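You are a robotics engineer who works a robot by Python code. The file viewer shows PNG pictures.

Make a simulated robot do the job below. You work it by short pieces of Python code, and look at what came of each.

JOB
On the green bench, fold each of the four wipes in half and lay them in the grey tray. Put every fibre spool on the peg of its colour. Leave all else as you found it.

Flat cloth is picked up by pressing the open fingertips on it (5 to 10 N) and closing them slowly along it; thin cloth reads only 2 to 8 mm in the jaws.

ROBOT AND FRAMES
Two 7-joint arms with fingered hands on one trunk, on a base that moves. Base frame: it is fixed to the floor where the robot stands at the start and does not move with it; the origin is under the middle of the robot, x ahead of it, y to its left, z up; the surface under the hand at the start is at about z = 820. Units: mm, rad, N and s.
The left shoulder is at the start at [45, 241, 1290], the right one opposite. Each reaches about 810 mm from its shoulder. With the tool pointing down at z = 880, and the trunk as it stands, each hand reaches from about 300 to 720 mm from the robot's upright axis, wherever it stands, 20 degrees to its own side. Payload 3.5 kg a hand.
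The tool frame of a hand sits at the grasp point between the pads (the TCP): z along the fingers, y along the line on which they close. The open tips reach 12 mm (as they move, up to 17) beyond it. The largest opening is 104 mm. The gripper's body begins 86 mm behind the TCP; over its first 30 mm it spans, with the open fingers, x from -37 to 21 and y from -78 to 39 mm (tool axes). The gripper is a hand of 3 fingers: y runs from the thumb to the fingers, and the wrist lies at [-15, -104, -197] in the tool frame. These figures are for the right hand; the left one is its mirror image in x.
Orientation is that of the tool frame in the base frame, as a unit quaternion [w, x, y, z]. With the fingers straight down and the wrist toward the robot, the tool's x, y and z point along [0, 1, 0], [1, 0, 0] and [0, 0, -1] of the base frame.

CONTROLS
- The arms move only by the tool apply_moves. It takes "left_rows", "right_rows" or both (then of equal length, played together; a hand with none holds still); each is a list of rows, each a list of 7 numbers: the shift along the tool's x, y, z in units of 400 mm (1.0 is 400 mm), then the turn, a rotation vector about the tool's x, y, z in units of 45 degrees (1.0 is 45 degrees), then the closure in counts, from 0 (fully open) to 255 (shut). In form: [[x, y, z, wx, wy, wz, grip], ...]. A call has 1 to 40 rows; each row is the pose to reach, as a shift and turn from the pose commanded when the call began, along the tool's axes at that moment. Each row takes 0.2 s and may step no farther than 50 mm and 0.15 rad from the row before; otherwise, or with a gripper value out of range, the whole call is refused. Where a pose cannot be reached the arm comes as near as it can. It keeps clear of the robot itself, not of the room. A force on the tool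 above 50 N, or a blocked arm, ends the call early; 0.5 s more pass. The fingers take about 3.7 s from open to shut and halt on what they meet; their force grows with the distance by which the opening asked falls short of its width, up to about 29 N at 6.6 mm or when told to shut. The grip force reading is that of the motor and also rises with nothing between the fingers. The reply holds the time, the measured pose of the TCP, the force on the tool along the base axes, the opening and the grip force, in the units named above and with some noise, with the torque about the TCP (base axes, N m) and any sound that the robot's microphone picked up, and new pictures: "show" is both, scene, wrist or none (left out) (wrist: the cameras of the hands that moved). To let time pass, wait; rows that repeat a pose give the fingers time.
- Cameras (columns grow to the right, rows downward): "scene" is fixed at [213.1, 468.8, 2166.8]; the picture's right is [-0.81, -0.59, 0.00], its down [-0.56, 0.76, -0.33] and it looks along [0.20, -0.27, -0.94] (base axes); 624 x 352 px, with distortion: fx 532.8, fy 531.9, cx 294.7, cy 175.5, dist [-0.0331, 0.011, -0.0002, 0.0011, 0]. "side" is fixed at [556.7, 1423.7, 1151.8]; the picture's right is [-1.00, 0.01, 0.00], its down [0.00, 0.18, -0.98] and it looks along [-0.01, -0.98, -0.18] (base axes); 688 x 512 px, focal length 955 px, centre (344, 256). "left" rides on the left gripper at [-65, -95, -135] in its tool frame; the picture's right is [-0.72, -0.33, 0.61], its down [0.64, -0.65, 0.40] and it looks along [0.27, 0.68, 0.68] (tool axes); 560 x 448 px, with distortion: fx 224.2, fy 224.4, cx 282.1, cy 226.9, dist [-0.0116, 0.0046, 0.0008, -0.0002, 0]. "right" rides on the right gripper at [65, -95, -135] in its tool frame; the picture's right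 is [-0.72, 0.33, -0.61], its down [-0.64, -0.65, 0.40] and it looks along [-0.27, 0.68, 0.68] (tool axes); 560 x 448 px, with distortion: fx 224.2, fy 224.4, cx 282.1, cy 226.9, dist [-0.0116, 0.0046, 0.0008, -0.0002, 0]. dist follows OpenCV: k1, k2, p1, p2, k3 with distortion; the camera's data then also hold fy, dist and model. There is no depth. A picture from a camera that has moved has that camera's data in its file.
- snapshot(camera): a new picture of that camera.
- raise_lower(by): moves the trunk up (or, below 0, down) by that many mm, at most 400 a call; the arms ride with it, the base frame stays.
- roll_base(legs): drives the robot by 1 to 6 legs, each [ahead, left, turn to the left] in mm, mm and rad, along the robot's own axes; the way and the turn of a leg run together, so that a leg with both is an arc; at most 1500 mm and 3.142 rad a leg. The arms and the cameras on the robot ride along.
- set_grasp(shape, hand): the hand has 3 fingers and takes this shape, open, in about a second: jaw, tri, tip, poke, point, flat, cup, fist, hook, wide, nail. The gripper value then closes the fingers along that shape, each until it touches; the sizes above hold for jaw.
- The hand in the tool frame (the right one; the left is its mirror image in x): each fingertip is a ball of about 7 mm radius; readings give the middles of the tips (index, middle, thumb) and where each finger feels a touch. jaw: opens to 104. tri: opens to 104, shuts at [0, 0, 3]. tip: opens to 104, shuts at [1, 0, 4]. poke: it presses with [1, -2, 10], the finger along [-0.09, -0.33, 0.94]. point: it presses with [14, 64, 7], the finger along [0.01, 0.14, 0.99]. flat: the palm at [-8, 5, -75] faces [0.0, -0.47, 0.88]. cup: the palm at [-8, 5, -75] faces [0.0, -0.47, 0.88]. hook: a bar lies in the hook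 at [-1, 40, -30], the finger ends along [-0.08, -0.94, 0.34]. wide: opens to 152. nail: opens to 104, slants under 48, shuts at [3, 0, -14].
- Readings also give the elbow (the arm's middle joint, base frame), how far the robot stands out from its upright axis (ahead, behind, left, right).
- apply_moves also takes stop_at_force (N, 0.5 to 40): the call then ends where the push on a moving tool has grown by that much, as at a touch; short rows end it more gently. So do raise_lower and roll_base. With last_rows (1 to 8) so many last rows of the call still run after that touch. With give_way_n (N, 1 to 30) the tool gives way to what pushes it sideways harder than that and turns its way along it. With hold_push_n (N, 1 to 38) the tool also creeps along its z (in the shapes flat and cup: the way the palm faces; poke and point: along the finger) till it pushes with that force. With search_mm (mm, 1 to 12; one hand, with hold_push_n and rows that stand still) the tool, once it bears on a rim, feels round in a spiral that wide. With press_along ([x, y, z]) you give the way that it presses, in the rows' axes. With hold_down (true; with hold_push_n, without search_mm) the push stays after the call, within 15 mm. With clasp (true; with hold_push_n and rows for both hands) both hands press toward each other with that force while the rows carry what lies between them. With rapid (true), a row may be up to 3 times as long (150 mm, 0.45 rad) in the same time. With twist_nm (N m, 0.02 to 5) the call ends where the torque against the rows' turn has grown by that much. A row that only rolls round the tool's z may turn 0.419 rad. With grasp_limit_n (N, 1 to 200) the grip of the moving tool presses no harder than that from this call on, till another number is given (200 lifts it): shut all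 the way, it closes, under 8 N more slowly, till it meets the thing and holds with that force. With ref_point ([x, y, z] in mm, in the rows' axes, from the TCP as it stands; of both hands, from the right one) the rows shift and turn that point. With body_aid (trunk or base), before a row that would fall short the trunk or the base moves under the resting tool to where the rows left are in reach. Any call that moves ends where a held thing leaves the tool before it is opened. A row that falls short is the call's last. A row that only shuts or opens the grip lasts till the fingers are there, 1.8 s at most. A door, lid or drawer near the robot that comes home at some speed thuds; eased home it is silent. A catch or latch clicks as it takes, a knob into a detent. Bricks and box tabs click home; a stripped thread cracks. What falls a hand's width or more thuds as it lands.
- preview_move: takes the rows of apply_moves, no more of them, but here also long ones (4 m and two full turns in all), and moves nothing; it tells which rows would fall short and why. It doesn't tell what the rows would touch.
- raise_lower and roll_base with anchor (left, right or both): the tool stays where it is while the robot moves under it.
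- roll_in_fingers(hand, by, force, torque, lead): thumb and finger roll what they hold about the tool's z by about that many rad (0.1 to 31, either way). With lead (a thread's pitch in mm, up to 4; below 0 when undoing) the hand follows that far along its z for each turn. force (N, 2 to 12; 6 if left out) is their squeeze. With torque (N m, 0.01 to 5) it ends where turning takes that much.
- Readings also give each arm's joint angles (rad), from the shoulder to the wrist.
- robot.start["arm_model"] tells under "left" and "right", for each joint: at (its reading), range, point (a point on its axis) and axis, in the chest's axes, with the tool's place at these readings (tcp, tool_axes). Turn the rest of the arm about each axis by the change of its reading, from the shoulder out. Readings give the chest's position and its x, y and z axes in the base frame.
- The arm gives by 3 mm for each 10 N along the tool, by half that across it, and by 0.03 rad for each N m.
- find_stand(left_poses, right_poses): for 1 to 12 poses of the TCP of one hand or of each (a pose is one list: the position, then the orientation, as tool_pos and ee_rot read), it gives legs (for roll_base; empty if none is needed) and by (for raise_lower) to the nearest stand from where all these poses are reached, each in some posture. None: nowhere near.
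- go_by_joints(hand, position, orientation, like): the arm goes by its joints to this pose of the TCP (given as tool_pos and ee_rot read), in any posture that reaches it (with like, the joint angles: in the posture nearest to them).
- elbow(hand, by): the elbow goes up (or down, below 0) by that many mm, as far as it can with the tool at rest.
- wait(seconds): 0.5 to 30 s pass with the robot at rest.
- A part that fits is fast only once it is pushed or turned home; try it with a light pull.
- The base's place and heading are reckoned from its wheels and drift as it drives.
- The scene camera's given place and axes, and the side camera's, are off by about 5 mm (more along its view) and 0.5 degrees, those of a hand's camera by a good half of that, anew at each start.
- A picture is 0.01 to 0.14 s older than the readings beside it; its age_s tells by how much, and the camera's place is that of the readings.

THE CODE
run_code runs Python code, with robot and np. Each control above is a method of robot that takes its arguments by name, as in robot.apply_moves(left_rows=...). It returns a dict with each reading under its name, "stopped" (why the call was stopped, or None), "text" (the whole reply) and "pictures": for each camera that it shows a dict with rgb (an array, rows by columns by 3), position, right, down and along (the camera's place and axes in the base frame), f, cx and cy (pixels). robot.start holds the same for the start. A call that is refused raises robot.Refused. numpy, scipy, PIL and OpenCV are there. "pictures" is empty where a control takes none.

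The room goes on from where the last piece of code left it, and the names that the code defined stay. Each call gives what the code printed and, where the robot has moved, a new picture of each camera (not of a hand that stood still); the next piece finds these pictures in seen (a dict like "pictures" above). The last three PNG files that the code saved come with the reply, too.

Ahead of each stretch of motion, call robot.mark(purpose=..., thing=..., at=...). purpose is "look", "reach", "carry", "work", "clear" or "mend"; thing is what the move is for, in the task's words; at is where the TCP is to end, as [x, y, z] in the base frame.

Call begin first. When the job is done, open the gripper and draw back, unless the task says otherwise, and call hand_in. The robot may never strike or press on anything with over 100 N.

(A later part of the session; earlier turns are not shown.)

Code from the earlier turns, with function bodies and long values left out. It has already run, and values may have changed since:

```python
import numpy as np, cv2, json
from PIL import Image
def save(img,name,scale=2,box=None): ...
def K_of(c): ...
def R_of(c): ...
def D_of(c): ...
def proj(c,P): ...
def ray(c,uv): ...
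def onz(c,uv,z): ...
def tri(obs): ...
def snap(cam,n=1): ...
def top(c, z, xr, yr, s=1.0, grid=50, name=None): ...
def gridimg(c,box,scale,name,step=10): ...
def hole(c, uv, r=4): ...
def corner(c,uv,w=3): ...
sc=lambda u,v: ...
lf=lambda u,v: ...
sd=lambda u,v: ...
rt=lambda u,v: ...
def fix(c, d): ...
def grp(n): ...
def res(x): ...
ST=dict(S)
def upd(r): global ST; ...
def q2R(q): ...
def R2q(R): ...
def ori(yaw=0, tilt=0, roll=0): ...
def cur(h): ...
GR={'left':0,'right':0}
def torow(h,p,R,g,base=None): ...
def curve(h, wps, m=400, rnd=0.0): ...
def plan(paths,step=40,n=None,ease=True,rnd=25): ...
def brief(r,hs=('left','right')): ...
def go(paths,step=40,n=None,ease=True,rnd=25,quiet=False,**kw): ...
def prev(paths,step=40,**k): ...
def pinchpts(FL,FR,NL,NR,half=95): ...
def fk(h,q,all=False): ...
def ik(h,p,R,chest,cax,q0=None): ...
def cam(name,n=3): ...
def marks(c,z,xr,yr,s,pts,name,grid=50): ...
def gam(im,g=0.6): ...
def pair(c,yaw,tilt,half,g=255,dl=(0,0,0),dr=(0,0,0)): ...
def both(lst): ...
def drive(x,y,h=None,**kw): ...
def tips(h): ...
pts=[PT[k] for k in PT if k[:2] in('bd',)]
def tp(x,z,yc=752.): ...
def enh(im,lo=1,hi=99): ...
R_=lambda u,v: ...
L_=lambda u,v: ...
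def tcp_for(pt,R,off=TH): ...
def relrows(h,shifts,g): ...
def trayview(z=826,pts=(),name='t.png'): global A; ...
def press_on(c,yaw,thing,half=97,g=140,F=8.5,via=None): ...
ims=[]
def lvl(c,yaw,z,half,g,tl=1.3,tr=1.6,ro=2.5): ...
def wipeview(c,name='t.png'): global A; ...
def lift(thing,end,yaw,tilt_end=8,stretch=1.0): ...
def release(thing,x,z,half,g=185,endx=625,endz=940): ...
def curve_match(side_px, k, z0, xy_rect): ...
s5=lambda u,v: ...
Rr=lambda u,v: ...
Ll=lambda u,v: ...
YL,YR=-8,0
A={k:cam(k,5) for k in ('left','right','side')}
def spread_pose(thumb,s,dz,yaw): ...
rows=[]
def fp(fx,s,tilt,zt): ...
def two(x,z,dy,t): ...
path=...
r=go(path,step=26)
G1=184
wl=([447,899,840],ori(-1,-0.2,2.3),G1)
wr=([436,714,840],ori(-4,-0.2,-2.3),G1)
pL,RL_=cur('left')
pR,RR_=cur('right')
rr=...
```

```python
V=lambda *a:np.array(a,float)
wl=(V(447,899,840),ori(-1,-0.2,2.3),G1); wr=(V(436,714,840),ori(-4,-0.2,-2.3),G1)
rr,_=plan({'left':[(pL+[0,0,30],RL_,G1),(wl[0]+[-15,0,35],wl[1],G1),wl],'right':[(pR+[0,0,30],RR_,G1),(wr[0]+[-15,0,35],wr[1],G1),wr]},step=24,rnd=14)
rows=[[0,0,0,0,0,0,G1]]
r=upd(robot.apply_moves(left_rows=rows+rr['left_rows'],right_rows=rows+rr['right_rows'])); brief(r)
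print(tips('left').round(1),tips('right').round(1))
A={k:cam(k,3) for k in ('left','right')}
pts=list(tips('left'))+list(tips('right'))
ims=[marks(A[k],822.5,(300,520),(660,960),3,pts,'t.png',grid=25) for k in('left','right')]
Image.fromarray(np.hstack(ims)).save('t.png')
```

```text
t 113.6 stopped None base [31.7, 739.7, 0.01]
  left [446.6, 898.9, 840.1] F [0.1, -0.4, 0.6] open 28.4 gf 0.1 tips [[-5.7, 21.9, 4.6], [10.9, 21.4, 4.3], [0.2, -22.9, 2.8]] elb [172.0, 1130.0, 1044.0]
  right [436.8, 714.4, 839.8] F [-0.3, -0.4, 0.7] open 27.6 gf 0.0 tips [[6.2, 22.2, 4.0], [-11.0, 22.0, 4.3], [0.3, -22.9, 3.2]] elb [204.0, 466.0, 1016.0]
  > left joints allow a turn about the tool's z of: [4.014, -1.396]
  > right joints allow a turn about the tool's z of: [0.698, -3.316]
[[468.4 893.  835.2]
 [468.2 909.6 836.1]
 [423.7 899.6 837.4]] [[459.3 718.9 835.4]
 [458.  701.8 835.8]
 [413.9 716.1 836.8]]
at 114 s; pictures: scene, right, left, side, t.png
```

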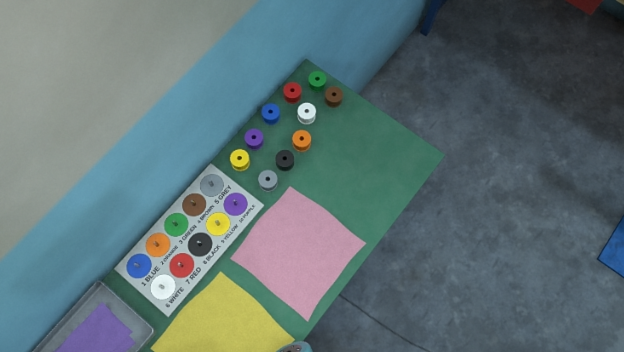

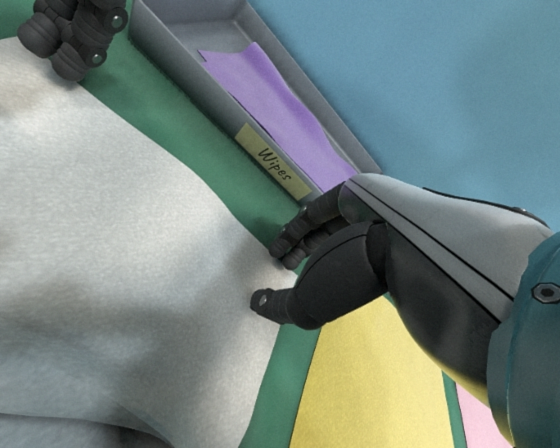

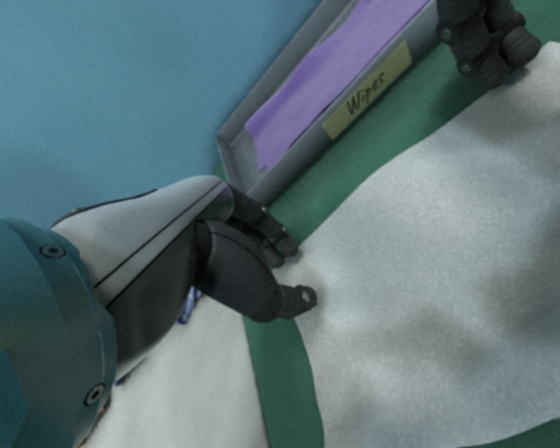

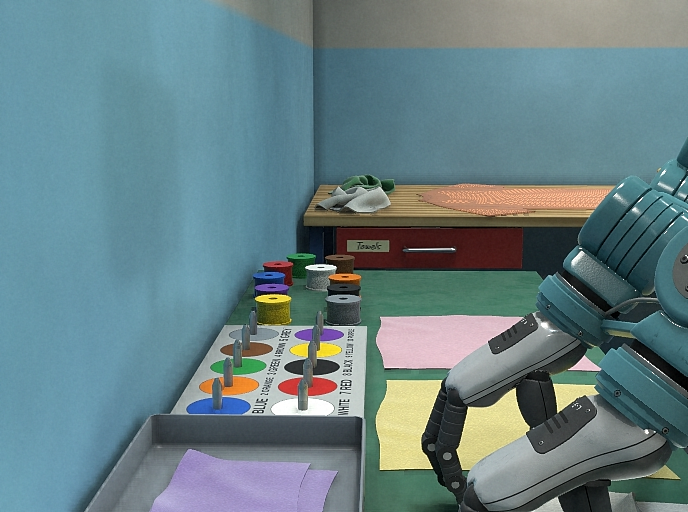

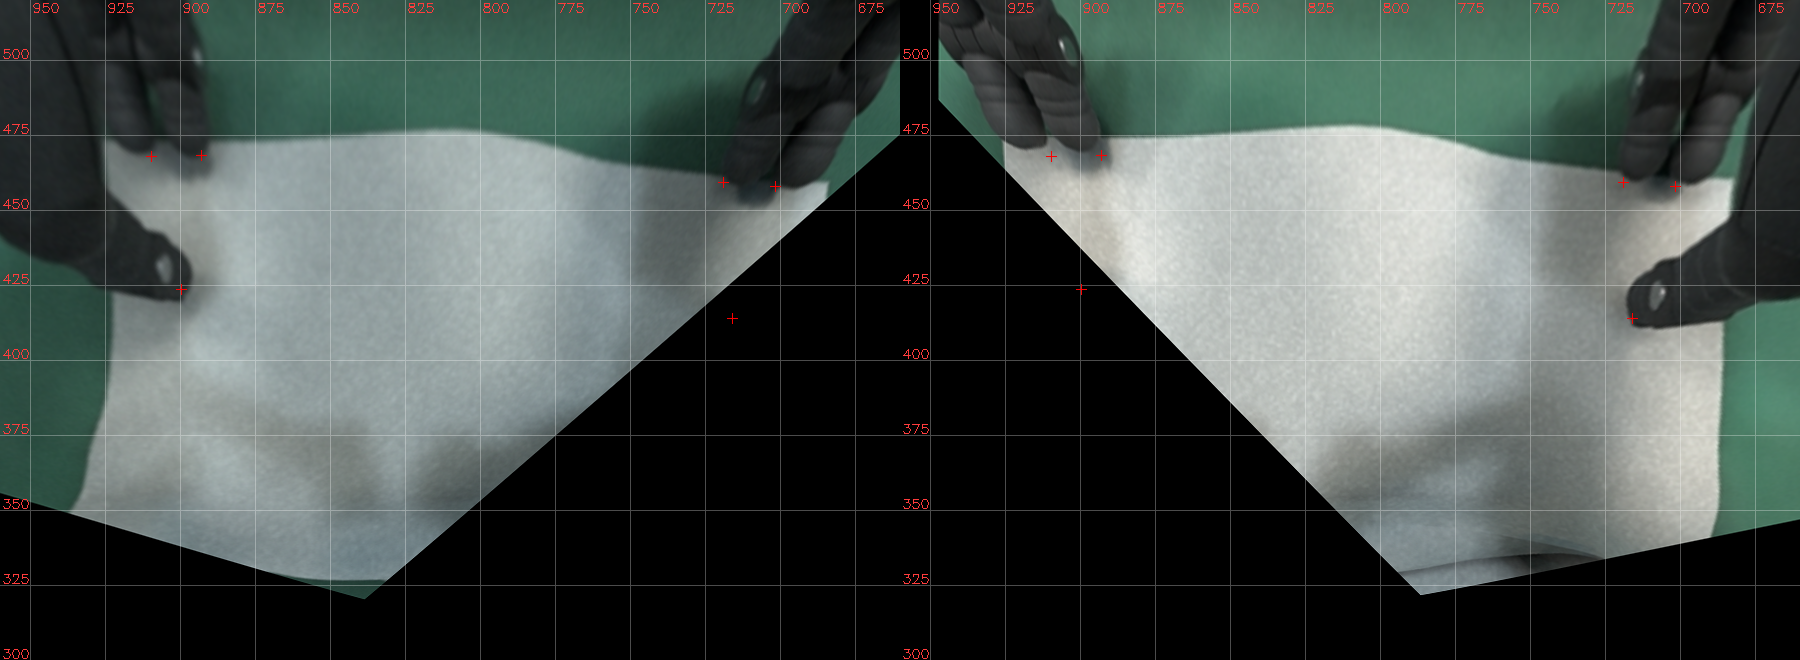

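```python
def press_close(g,dl=(0,0),dr=(0,0),down=5.5,F=10,follow=2.0,lim=13,n=7,auto=True):
    M0={h:np.array(ST[h+'_moment']) for h in('left','right')}
    sh=lambda d:[(d[0],d[1],-z) for z in (down*0.65,down,down,down,down)]
    r=upd(robot.apply_moves(left_rows=relrows('left',sh(dl),g),right_rows=relrows('right',sh(dr),g),hold_push_n=F)); brief(r)
    cop={}
    for h in('left','right'):
        f=np.array(ST[h+'_contact_force']); m=np.array(ST[h+'_moment'])-M0[h]
        cop[h]=(-m[1]*1000-11*f[0])/max(f[2],1); print(h,'cop',round(cop[h],1),m.round(2))
    if not auto: return cop
    rows={h:[[0,0,z/400,float(np.clip(-cop[h]*0.03,-0.8,0.8))/45,0,0,255] for z in np.linspace(0.3,follow,n)] for h in cop}
    r=upd(robot.apply_moves(left_rows=rows['left'],right_rows=rows['right'],grasp_limit_n=lim)); brief(r); GR.update(left=255,right=255)
    return r
robot.mark(purpose='mend',thing='white wipe',at=[442.,806.,831.])
r=press_close(G1,dl=(1,0),dr=(-1.5,0))
A={k:cam(k,3) for k in ('left','right')}
ims=[marks(A[k],822.5,(300,520),(660,960),3,[],'t.png',grid=25) for k in('left','right')]
Image.fromarray(np.hstack(ims)).save('t.png')
```

```text
t 115.1 stopped None base [31.7, 739.7, 0.01]
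  left [448.7, 899.0, 832.6] F [-1.7, 1.6, 10.6] open 28.7 gf 0.0 tips [[-5.7, 19.6, 3.8], [10.9, 21.4, 4.3], [0.3, -21.5, 2.4]] elb [170.0, 1128.0, 1042.0]
  right [435.9, 713.8, 832.9] F [-0.6, -1.1, 9.2] open 30.0 gf 0.1 tips [[6.0, 20.6, 3.8], [-10.8, 20.5, 4.3], [0.2, -21.5, 1.5]] elb [201.0, 466.0, 1014.0]
  > left joints allow a turn about the tool's z of: [3.84, -1.571]
  > right joints allow a turn about the tool's z of: [0.698, -3.142]
left cop 22.5 [-0.09 -0.22  0.  ]
right cop 18.1 [-0.06 -0.16 -0.08]
t 117.9 stopped stopped in row 7 (right hand): the held thing left the tool; the commanded pose is now the measured one base [31.7, 739.7, 0.01]
  left [446.5, 897.6, 830.6] F [-1.1, -0.5, 2.5] open 1.0 gf 13.0 tips [[-4.8, 5.0, 1.8], [10.8, -3.7, 1.1], [0.1, -3.3, 1.2]] elb [168.0, 1127.0, 1041.0]
  right [437.0, 714.3, 832.2] F [-0.1, 0.3, 0.1] open 0.0 gf 13.3 tips [[4.3, 14.1, 2.3], [-11.1, -3.7, 2.3], [1.1, 3.8, 0.1]] elb [200.0, 466.0, 1013.0]
  > left joints allow a turn about the tool's z of: [4.014, -1.571]
  > right joints allow a turn about the tool's z of: [0.698, -3.316]
  > stopped in row 7 (right hand): the held thing left the tool; the commanded pose is now the measured one
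at 118 s; pictures: scene, right, left, side, t.png
```

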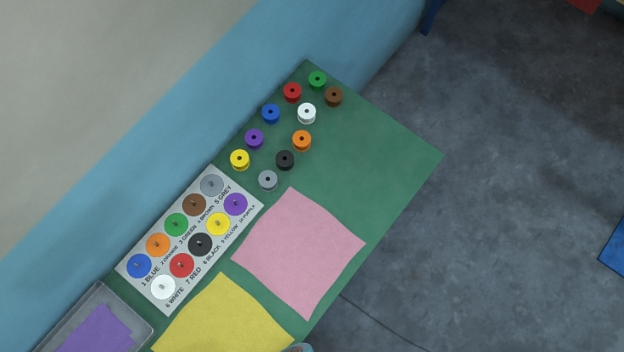

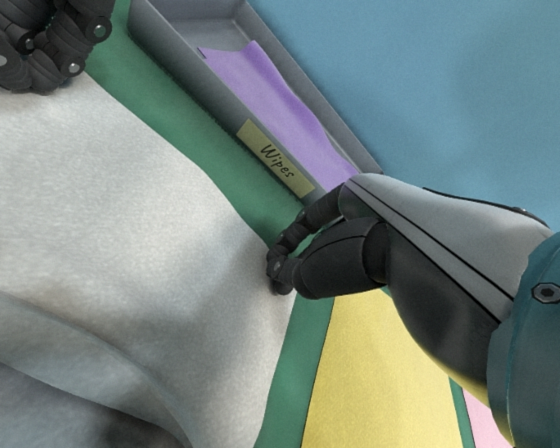

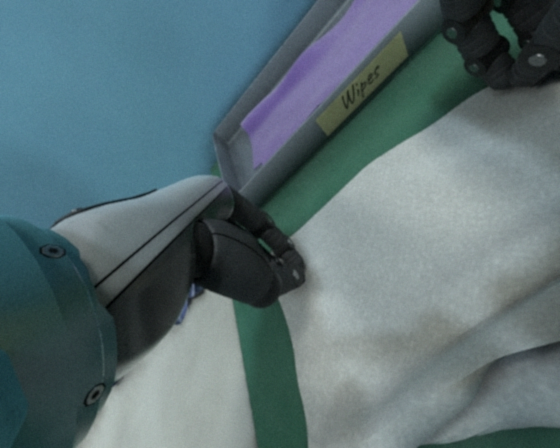

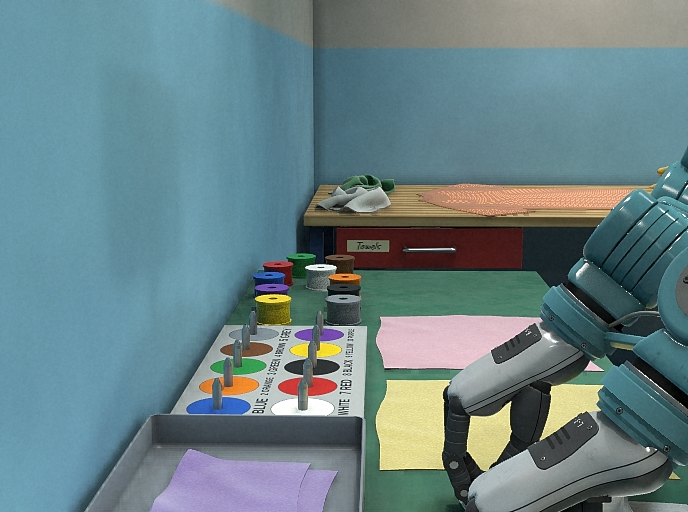

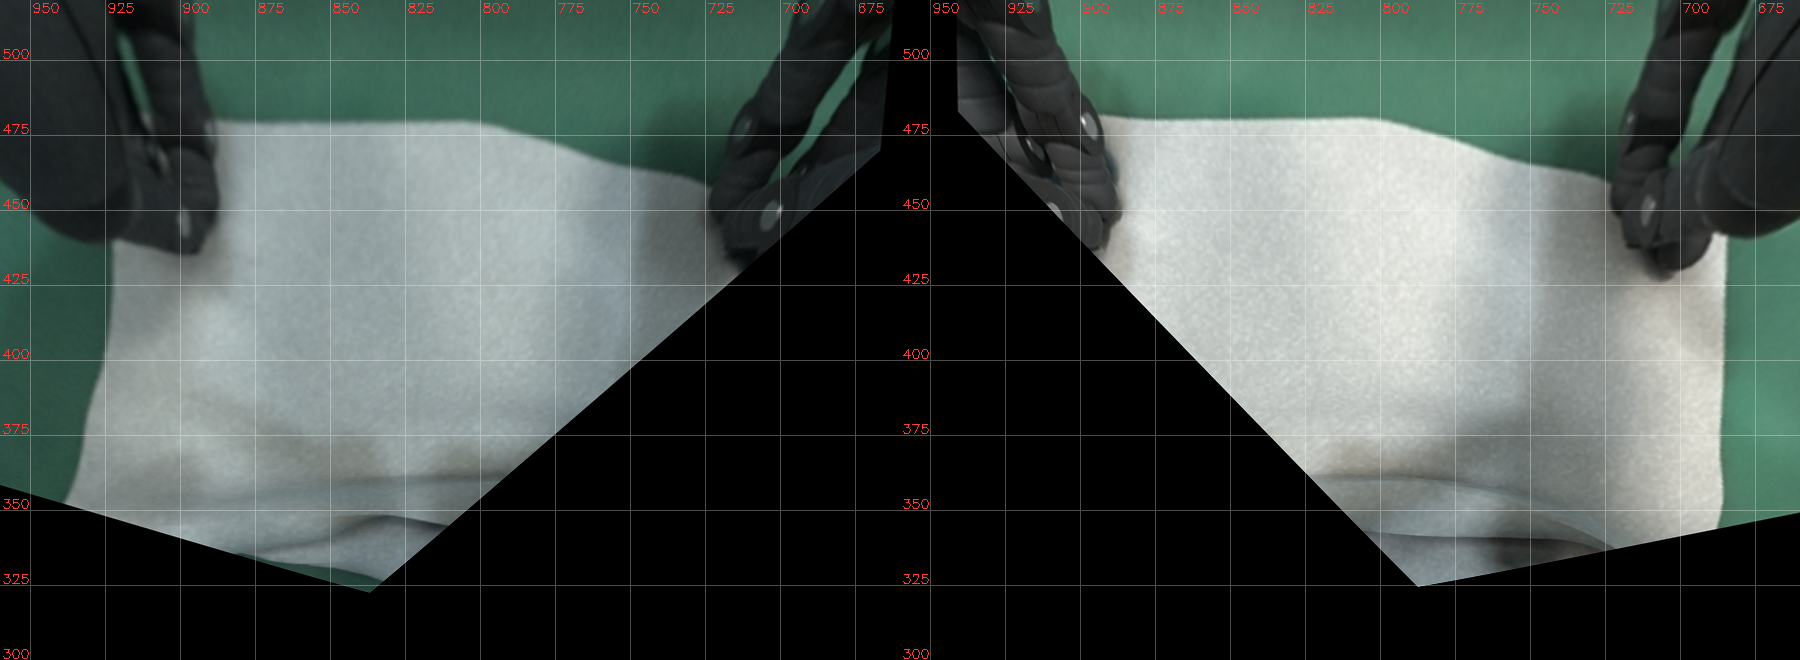

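```python
robot.mark(purpose='mend',thing='white wipe',at=[427.,808.,832.])
G2=105
wl=(V(438,904,838),ori(0,0.7,2.3),G2); wr=(V(417,714,838),ori(-4,0.6,-2.3),G2)
rows={}
for h,w in(('left',wl),('right',wr)):
    p0,R0=cur(h)
    rows[h+'_rows']=[torow(h,p0+[0,0,8],R0,235)]+[torow(h,p0+(w[0]-p0)*k*V(1,1,0)+V(0,0,838-p0[2]+z),w[1],G2) for k,z in ((.15,5),(.3,6),(.45,6),(.6,6),(.75,5),(.9,4),(1,3),(1,2),(1,1),(1,0))]
r=upd(robot.apply_moves(**rows)); brief(r); GR.update(left=G2,right=G2)
cop=press_close(G2,down=4,auto=False)
A={k:cam(k,3) for k in ('left','right')}
pts=list(tips('left'))+list(tips('right'))
ims=[marks(A[k],822.5,(300,520),(660,960),3,pts,'t.png',grid=25) for k in('left','right')]
Image.fromarray(np.hstack(ims)).save('t.png')
```

```text
t 120.4 stopped None base [31.7, 739.7, 0.01]
  left [438.7, 904.9, 837.8] F [0.0, -0.4, 0.2] open 59.8 gf 0.1 tips [[-6.1, 36.9, 4.1], [10.7, 37.3, 3.3], [-0.3, -37.5, 3.0]] elb [162.0, 1134.0, 1043.0]
  right [417.0, 714.5, 837.8] F [-0.1, -0.2, 0.9] open 59.8 gf 0.0 tips [[5.9, 38.5, 3.7], [-11.4, 37.1, 4.1], [0.3, -39.0, 2.7]] elb [190.0, 464.0, 1010.0]
  > left joints allow a turn about the tool's z of: [4.014, -1.396]
  > right joints allow a turn about the tool's z of: [0.698, -4.189]
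t 121.9 stopped None base [31.7, 739.7, 0.01]
  left [438.9, 904.3, 832.6] F [-0.1, 1.4, 12.1] open 61.3 gf 0.0 tips [[-5.7, 37.0, 4.1], [10.9, 38.3, 4.0], [1.0, -38.8, 2.9]] elb [161.0, 1132.0, 1041.0]
  right [417.5, 715.7, 832.8] F [0.2, -1.5, 9.7] open 62.6 gf 0.1 tips [[5.9, 38.5, 3.7], [-11.4, 38.1, 4.0], [-1.3, -39.0, 3.3]] elb [189.0, 465.0, 1009.0]
  > left joints allow a turn about the tool's z of: [4.014, -1.571]
  > right joints allow a turn about the tool's z of: [0.698, -4.189]
left cop -29.7 [-0.02  0.36 -0.01]
right cop -35.3 [0.02 0.34 0.01]
at 122 s; pictures: scene, right, left, side, t.png
```

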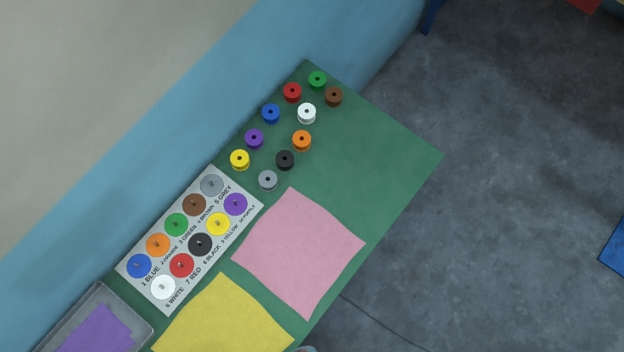

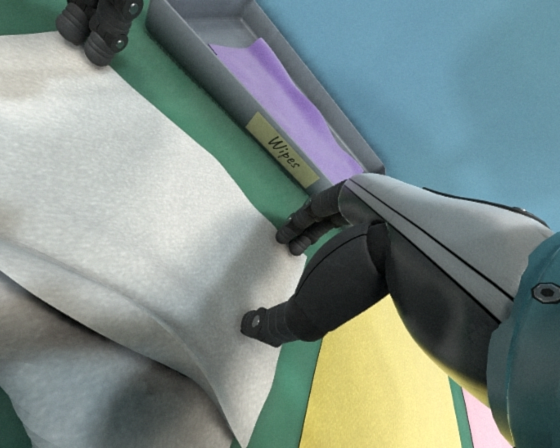

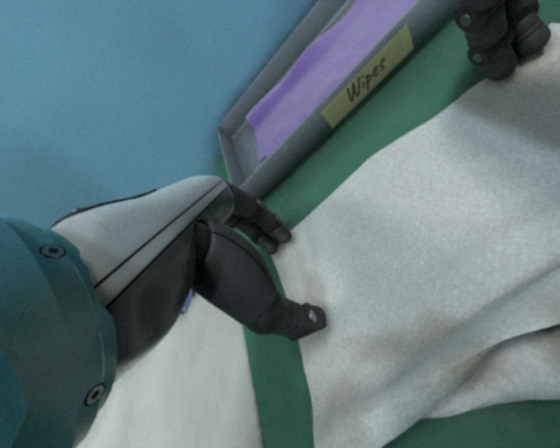

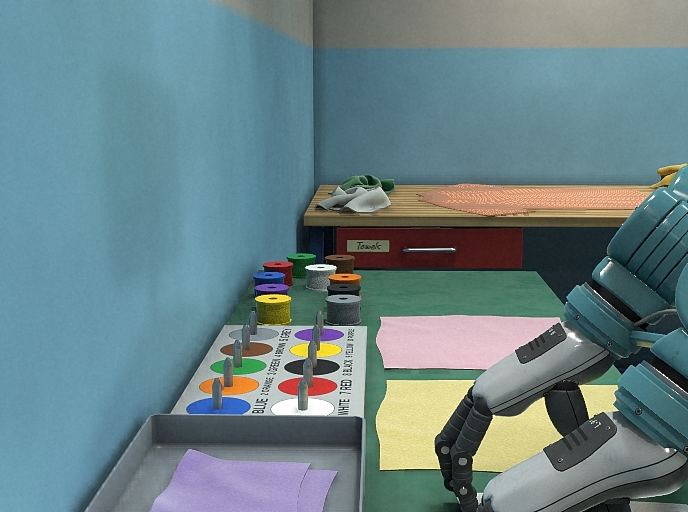

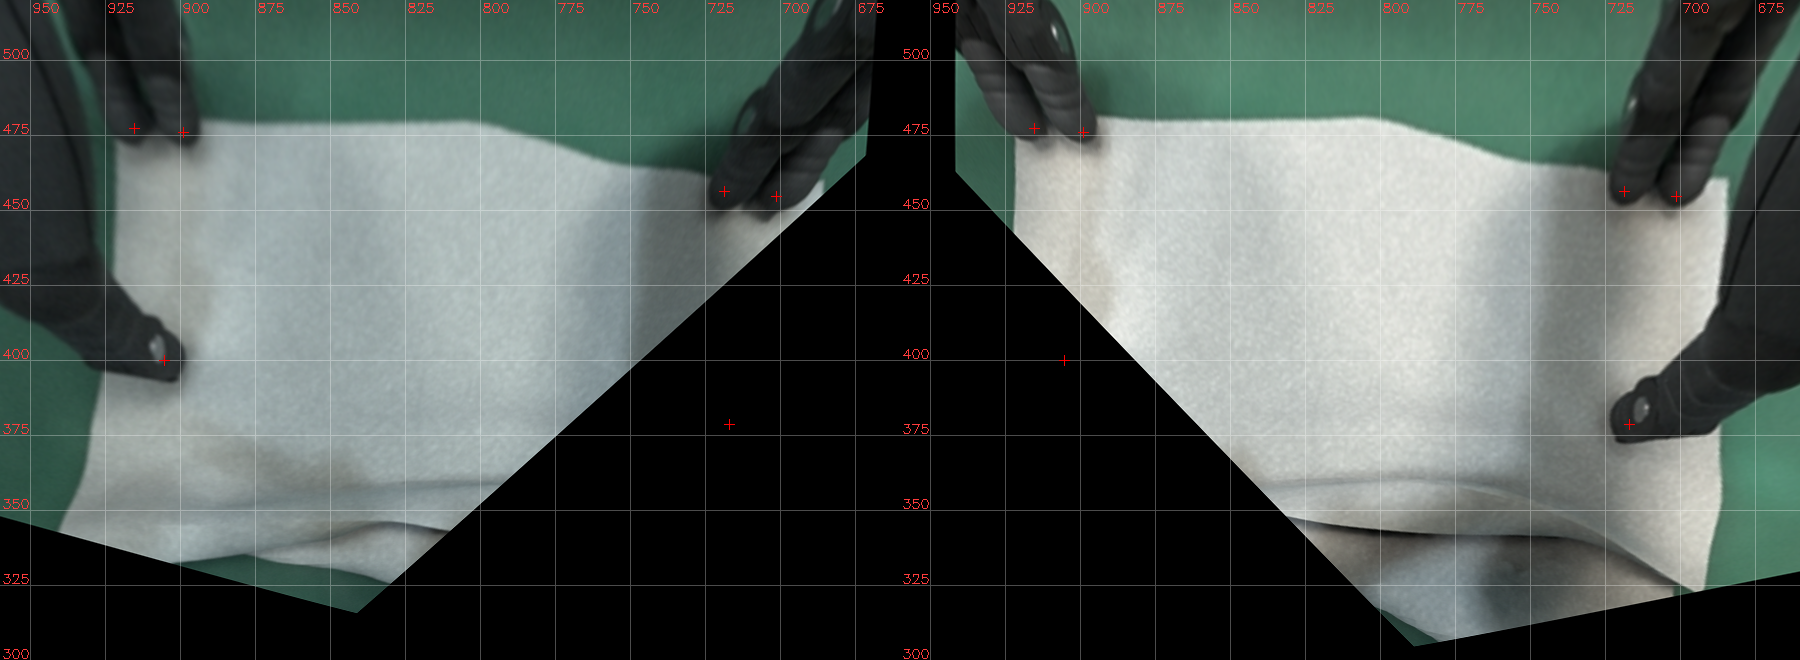

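```python
import inspect
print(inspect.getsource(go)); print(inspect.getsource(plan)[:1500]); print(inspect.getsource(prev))
A={k:cam(k,3) for k in ('left','right','scene','side')}
Image.fromarray(np.hstack([A['left']['rgb'],A['right']['rgb']])).resize((1680,672),Image.LANCZOS).save('a.png')
Image.fromarray(A['side']['rgb']).resize((1376,1024),Image.LANCZOS).save('b.png')
Image.fromarray(A['scene']['rgb']).resize((1560,880),Image.LANCZOS).save('c.png')
for h in('left','right'): print(h,ST[h+'_tool_pos'],ST[h+'_contact_force'],ST[h+'_moment'],tips(h))
print(GR)
```

```text
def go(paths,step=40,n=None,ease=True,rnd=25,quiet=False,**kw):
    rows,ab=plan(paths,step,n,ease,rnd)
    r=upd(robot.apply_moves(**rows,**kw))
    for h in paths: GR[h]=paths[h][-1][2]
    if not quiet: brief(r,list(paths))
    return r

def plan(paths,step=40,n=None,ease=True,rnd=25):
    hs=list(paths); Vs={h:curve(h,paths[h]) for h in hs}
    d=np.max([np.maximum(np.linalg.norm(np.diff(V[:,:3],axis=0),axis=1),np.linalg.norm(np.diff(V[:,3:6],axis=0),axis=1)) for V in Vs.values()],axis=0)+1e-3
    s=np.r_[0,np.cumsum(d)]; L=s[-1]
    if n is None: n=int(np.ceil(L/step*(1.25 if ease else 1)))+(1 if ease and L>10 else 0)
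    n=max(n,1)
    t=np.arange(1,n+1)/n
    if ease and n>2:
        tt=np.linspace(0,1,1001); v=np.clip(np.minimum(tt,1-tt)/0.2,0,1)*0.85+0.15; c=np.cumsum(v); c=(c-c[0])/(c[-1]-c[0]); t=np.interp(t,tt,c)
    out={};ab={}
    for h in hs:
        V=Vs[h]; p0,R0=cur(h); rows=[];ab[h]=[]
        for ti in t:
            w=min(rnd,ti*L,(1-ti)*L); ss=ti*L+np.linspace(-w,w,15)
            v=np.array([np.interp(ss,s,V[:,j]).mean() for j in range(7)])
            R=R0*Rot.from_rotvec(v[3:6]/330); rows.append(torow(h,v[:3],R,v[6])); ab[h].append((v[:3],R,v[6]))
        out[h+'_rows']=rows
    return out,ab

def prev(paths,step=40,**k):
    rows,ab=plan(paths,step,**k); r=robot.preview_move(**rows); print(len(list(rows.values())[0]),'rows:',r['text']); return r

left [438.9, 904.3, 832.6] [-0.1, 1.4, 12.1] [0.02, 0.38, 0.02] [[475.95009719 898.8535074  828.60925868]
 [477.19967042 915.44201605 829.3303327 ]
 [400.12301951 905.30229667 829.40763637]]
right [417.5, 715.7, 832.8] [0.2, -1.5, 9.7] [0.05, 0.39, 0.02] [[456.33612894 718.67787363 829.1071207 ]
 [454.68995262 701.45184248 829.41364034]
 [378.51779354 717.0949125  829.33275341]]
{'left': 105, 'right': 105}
at 122 s; pictures: a.png, b.png, c.png
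```

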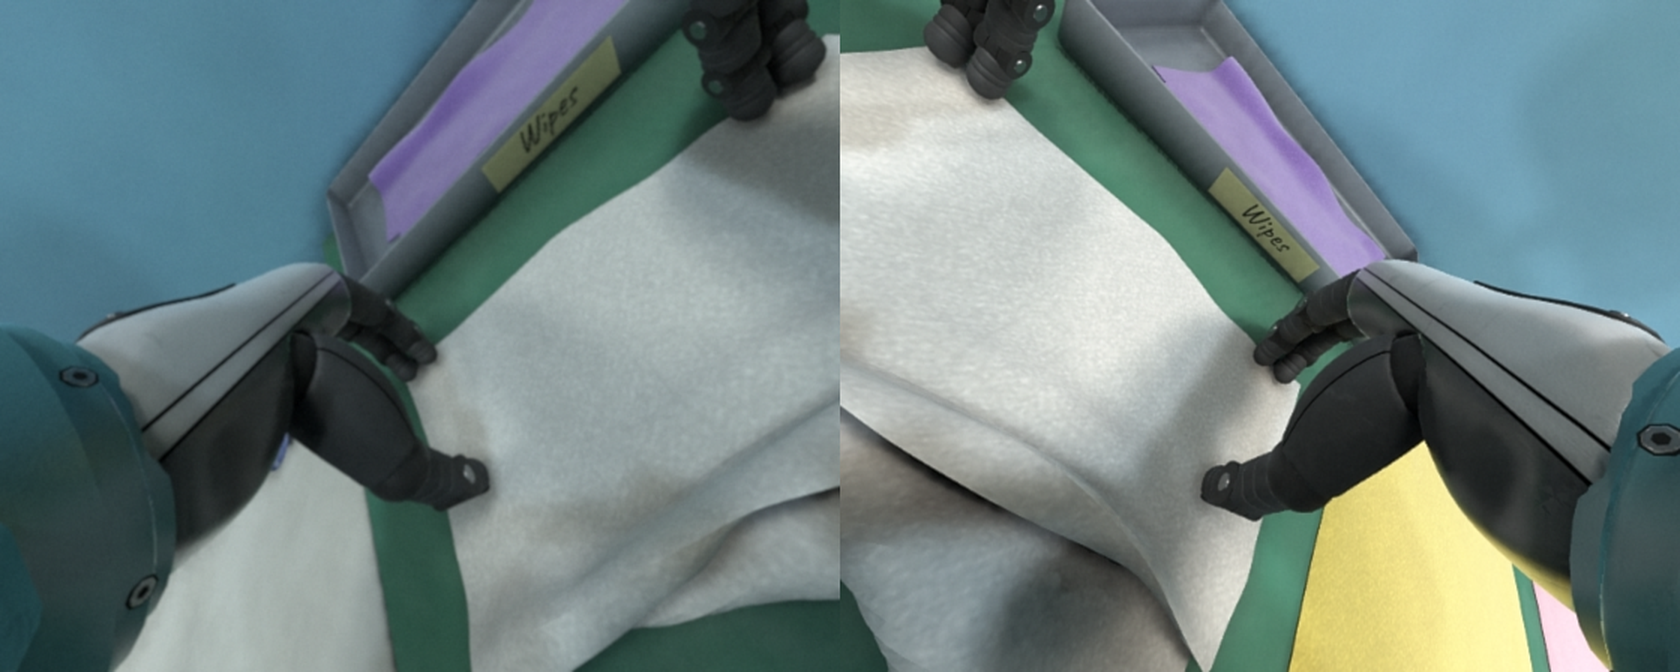

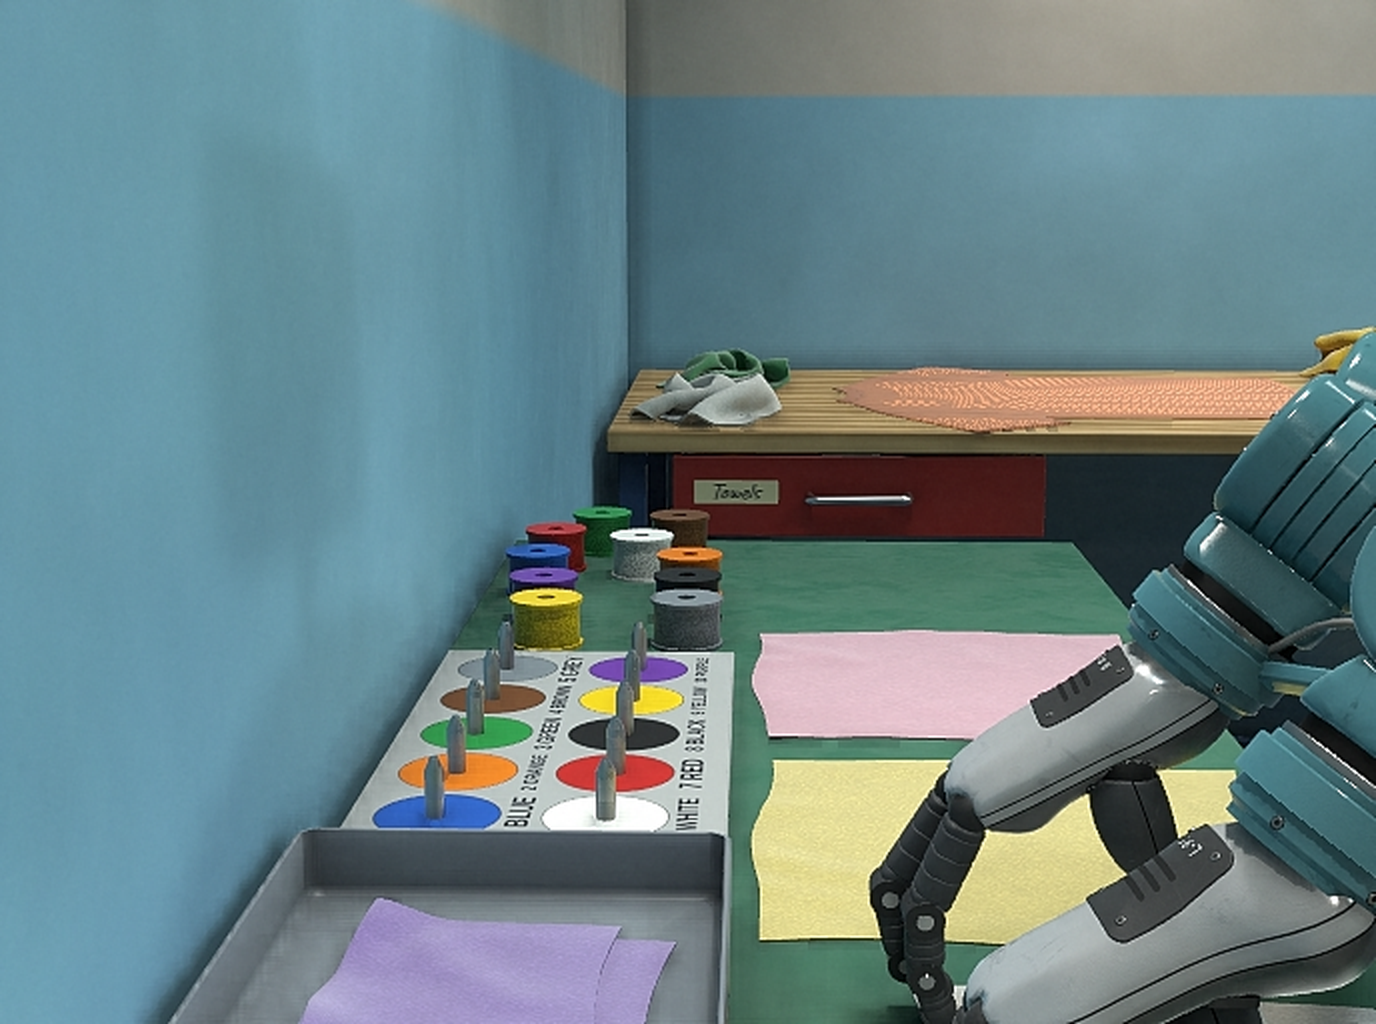

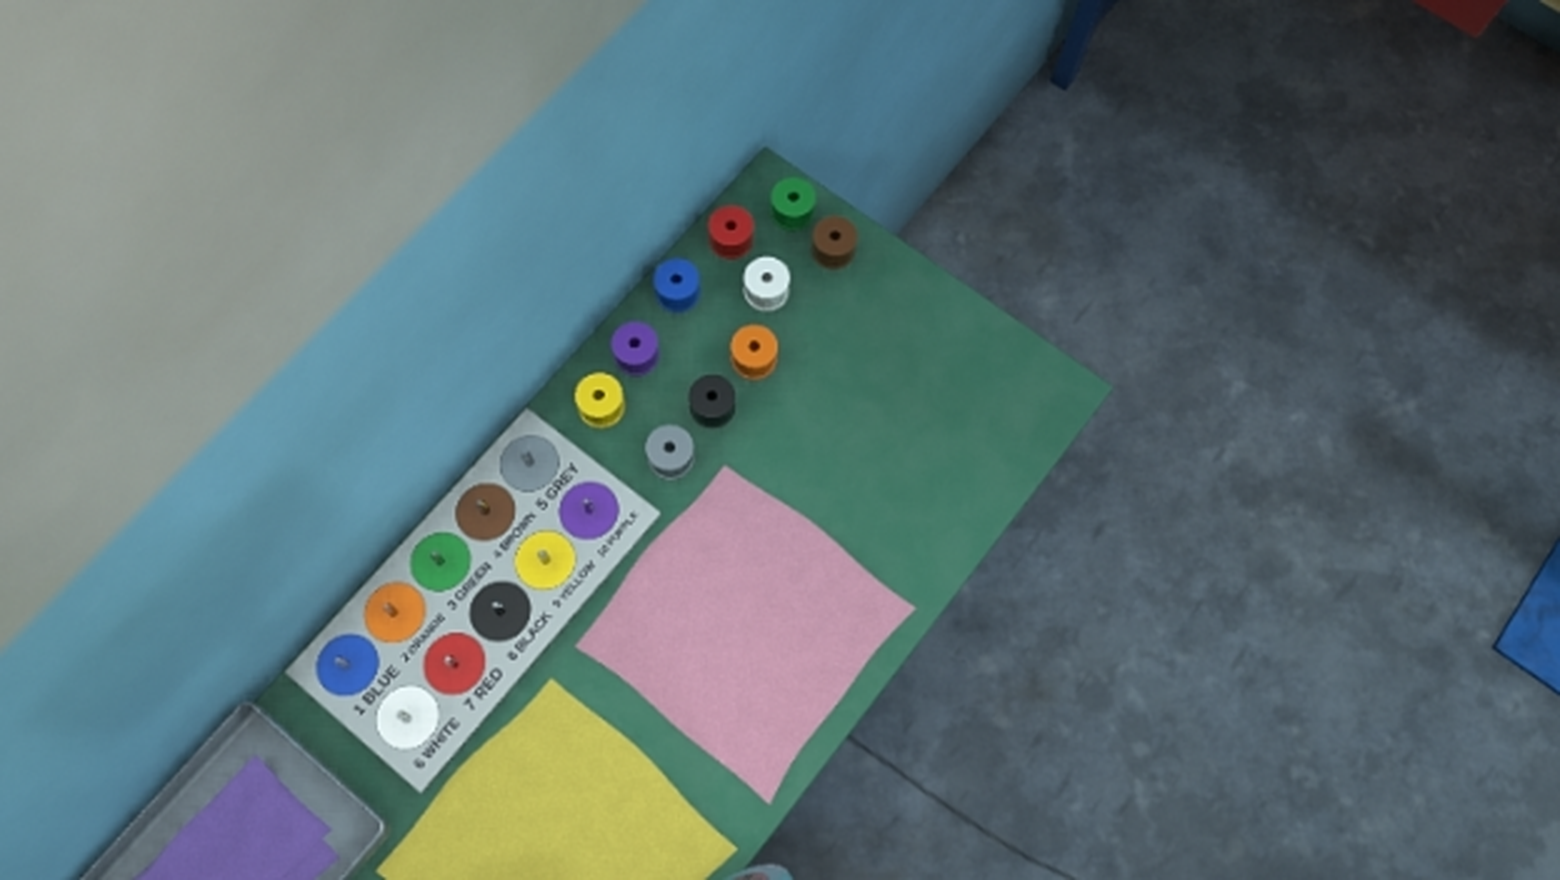

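```python
robot.mark(purpose='mend',thing='white wipe',at=[438.9,904.3,832.])
rl=[[0,0,0,0.75/45,0,0,105]]*3; rr=[[0,0,0,1.1/45,0,0,105]]*3
r=upd(robot.apply_moves(left_rows=rl,right_rows=rr,hold_push_n=10)); brief(r)
for h in('left','right'):
    f=np.array(ST[h+'_contact_force']); m=np.array(ST[h+'_moment']); print(h,'cop',(-m[1]*1000-11*f[0])/f[2],m,tips(h).round(1))
```

```text
t 122.9 stopped None base [31.7, 739.7, 0.01]
  left [439.4, 904.6, 832.6] F [-1.7, 2.2, 10.3] open 61.1 gf 0.1 tips [[-5.7, 36.5, 4.8], [11.8, 36.3, 4.0], [-0.3, -38.9, 3.1]] elb [162.0, 1132.0, 1042.0]
  right [417.7, 715.9, 833.0] F [-0.9, -0.2, 8.9] open 61.6 gf 0.0 tips [[6.1, 37.2, 3.5], [-11.4, 38.1, 4.0], [0.7, -38.6, 2.9]] elb [189.0, 465.0, 1009.0]
  > left joints allow a turn about the tool's z of: [4.014, -1.571]
  > right joints allow a turn about the tool's z of: [0.698, -4.014]
left cop 4.728155339805825 [ 0.02 -0.03 -0.03] [[475.9 899.1 827.6]
 [475.7 916.5 829. ]
 [400.5 904.4 829.5]]
right cop 33.69662921348314 [ 0.   -0.29 -0.04] [[455.2 719.2 829.4]
 [454.9 701.7 829.5]
 [379.3 719.3 830. ]]
at 123 s; pictures: scene, side
```

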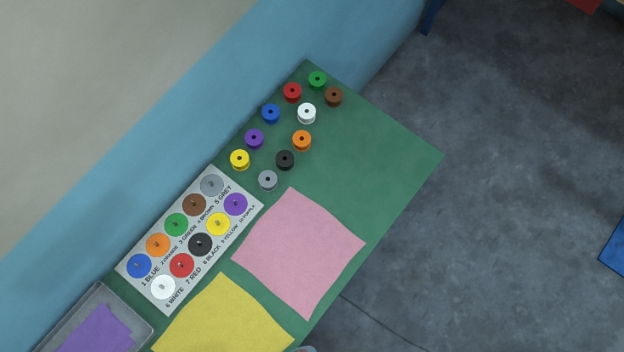

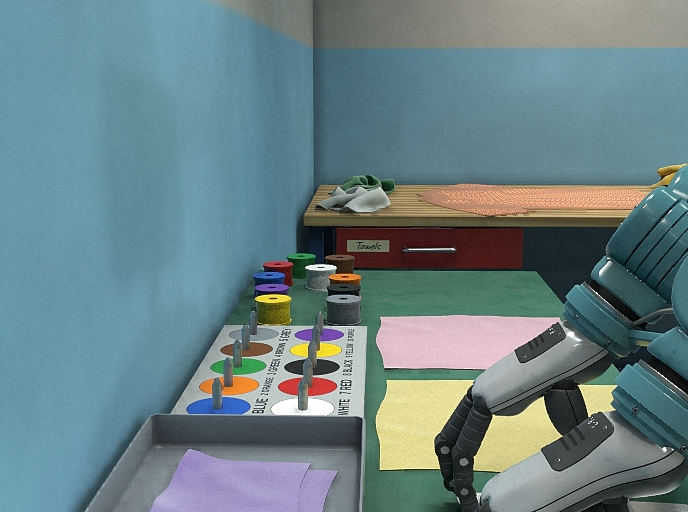

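```python
robot.mark(purpose='mend',thing='white wipe',at=[439.,904.,832.])
zs=np.linspace(0.2,2.0,11)
rl=[[0,0,z/400,-0.12/45,0,0,255] for z in zs]; rr=[[0,0,(z+0.2)/400,-0.6/45,0,0,255] for z in zs]
r=upd(robot.apply_moves(left_rows=rl,right_rows=rr,grasp_limit_n=13)); brief(r); GR.update(left=255,right=255)
A={k:cam(k,2) for k in ('left','right')}
Image.fromarray(np.hstack([A['left']['rgb'],A['right']['rgb']])).resize((1680,672),Image.LANCZOS).save('a.png')
for h in('left','right'): print(ST[h+'_moment'],ST.get(h+'_touch'))
```

```text
t 125.5 stopped None base [31.7, 739.7, 0.01]
  left [443.4, 903.9, 832.1] F [6.4, 0.0, 10.2] open 18.5 gf 13.4 tips [[-6.1, 16.3, 3.0], [10.1, 8.7, 0.4], [-0.9, -6.9, -0.8]] elb [162.0, 1131.0, 1041.0]
  right [422.1, 714.6, 832.1] F [7.1, -1.4, 10.2] open 18.7 gf 13.1 tips [[5.8, 18.0, 2.9], [-10.4, 9.0, 1.6], [1.2, -6.0, -0.8]] elb [190.0, 465.0, 1009.0]
  > left joints allow a turn about the tool's z of: [4.014, -1.571]
  > right joints allow a turn about the tool's z of: [0.698, -4.014]
[-0.07, -0.27, 0.06] [None, None, [-3.2, -39.1, 11.4]]
[0.03, -0.22, -0.02] [[8.7, 13.3, 10.3], None, None]
at 126 s; pictures: scene, right, left, side, a.png
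```

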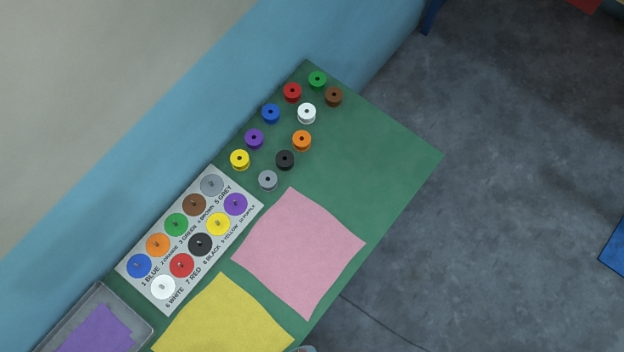

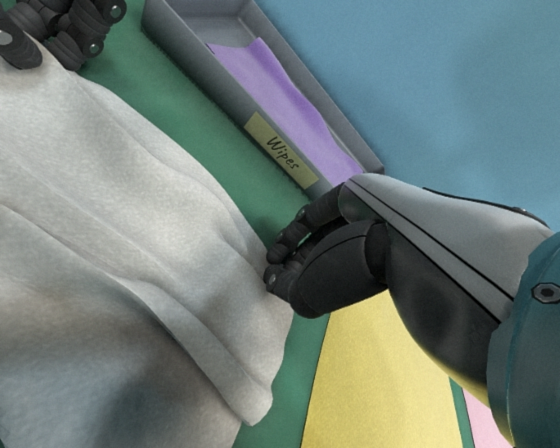

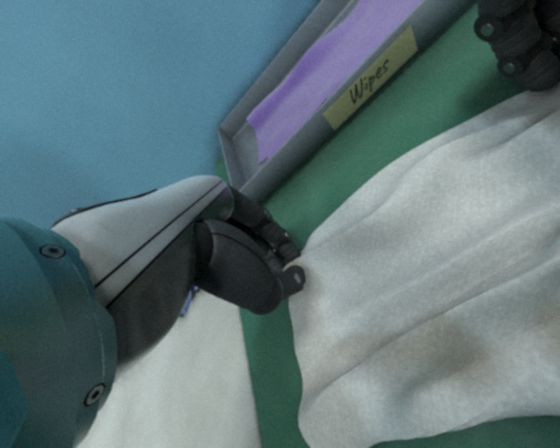

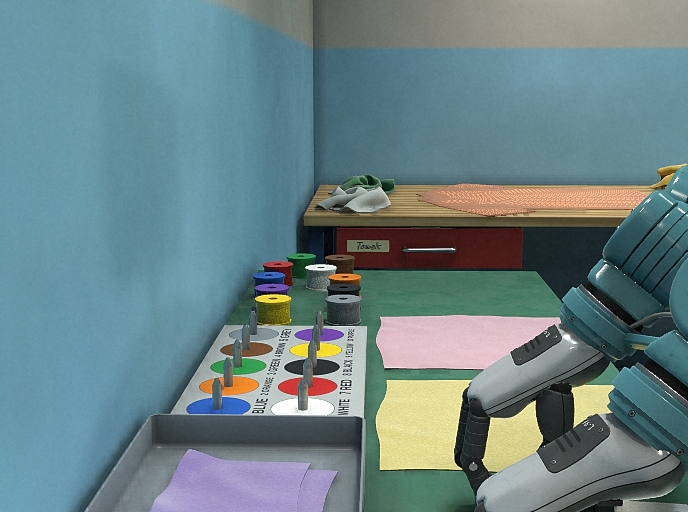

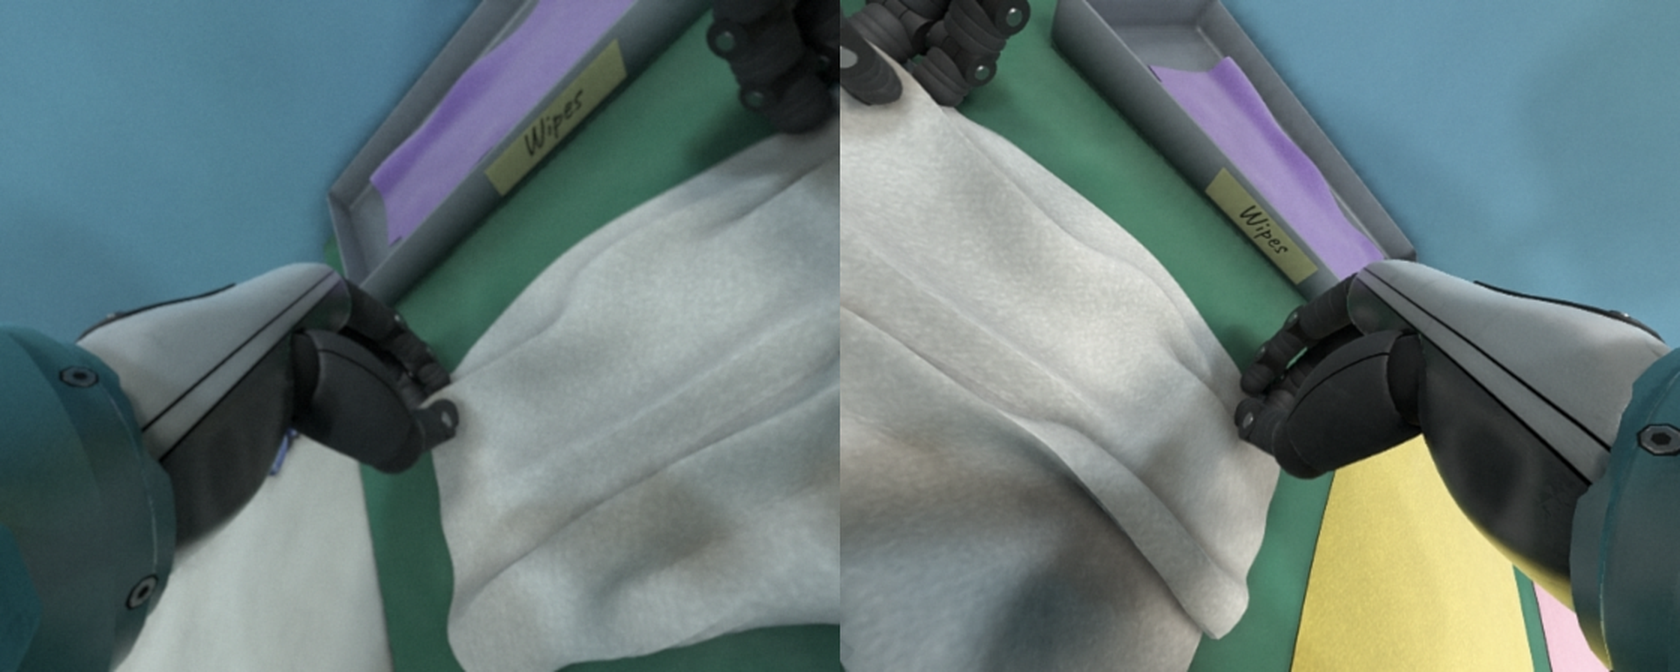

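```python
A={k:cam(k,4) for k in ('left','right')}
def crop(c,box,s=6):
    im=Image.fromarray(c['rgb']).crop(box); return np.array(im.resize((im.width*s,im.height*s),Image.LANCZOS))
g=lambda a:(255*(a/255.)**0.7).astype(np.uint8)
Image.fromarray(g(np.hstack([crop(A['left'],(250,210,370,330)),crop(A['right'],(200,210,320,330))]))).save('a.png')
Image.fromarray(g(np.hstack([crop(A['left'],(440,0,560,120)),crop(A['right'],(0,0,120,120))]))).save('b.png')
wipeview((400,810))
```

```text
at 127 s; pictures: a.png, b.png, t.png
```

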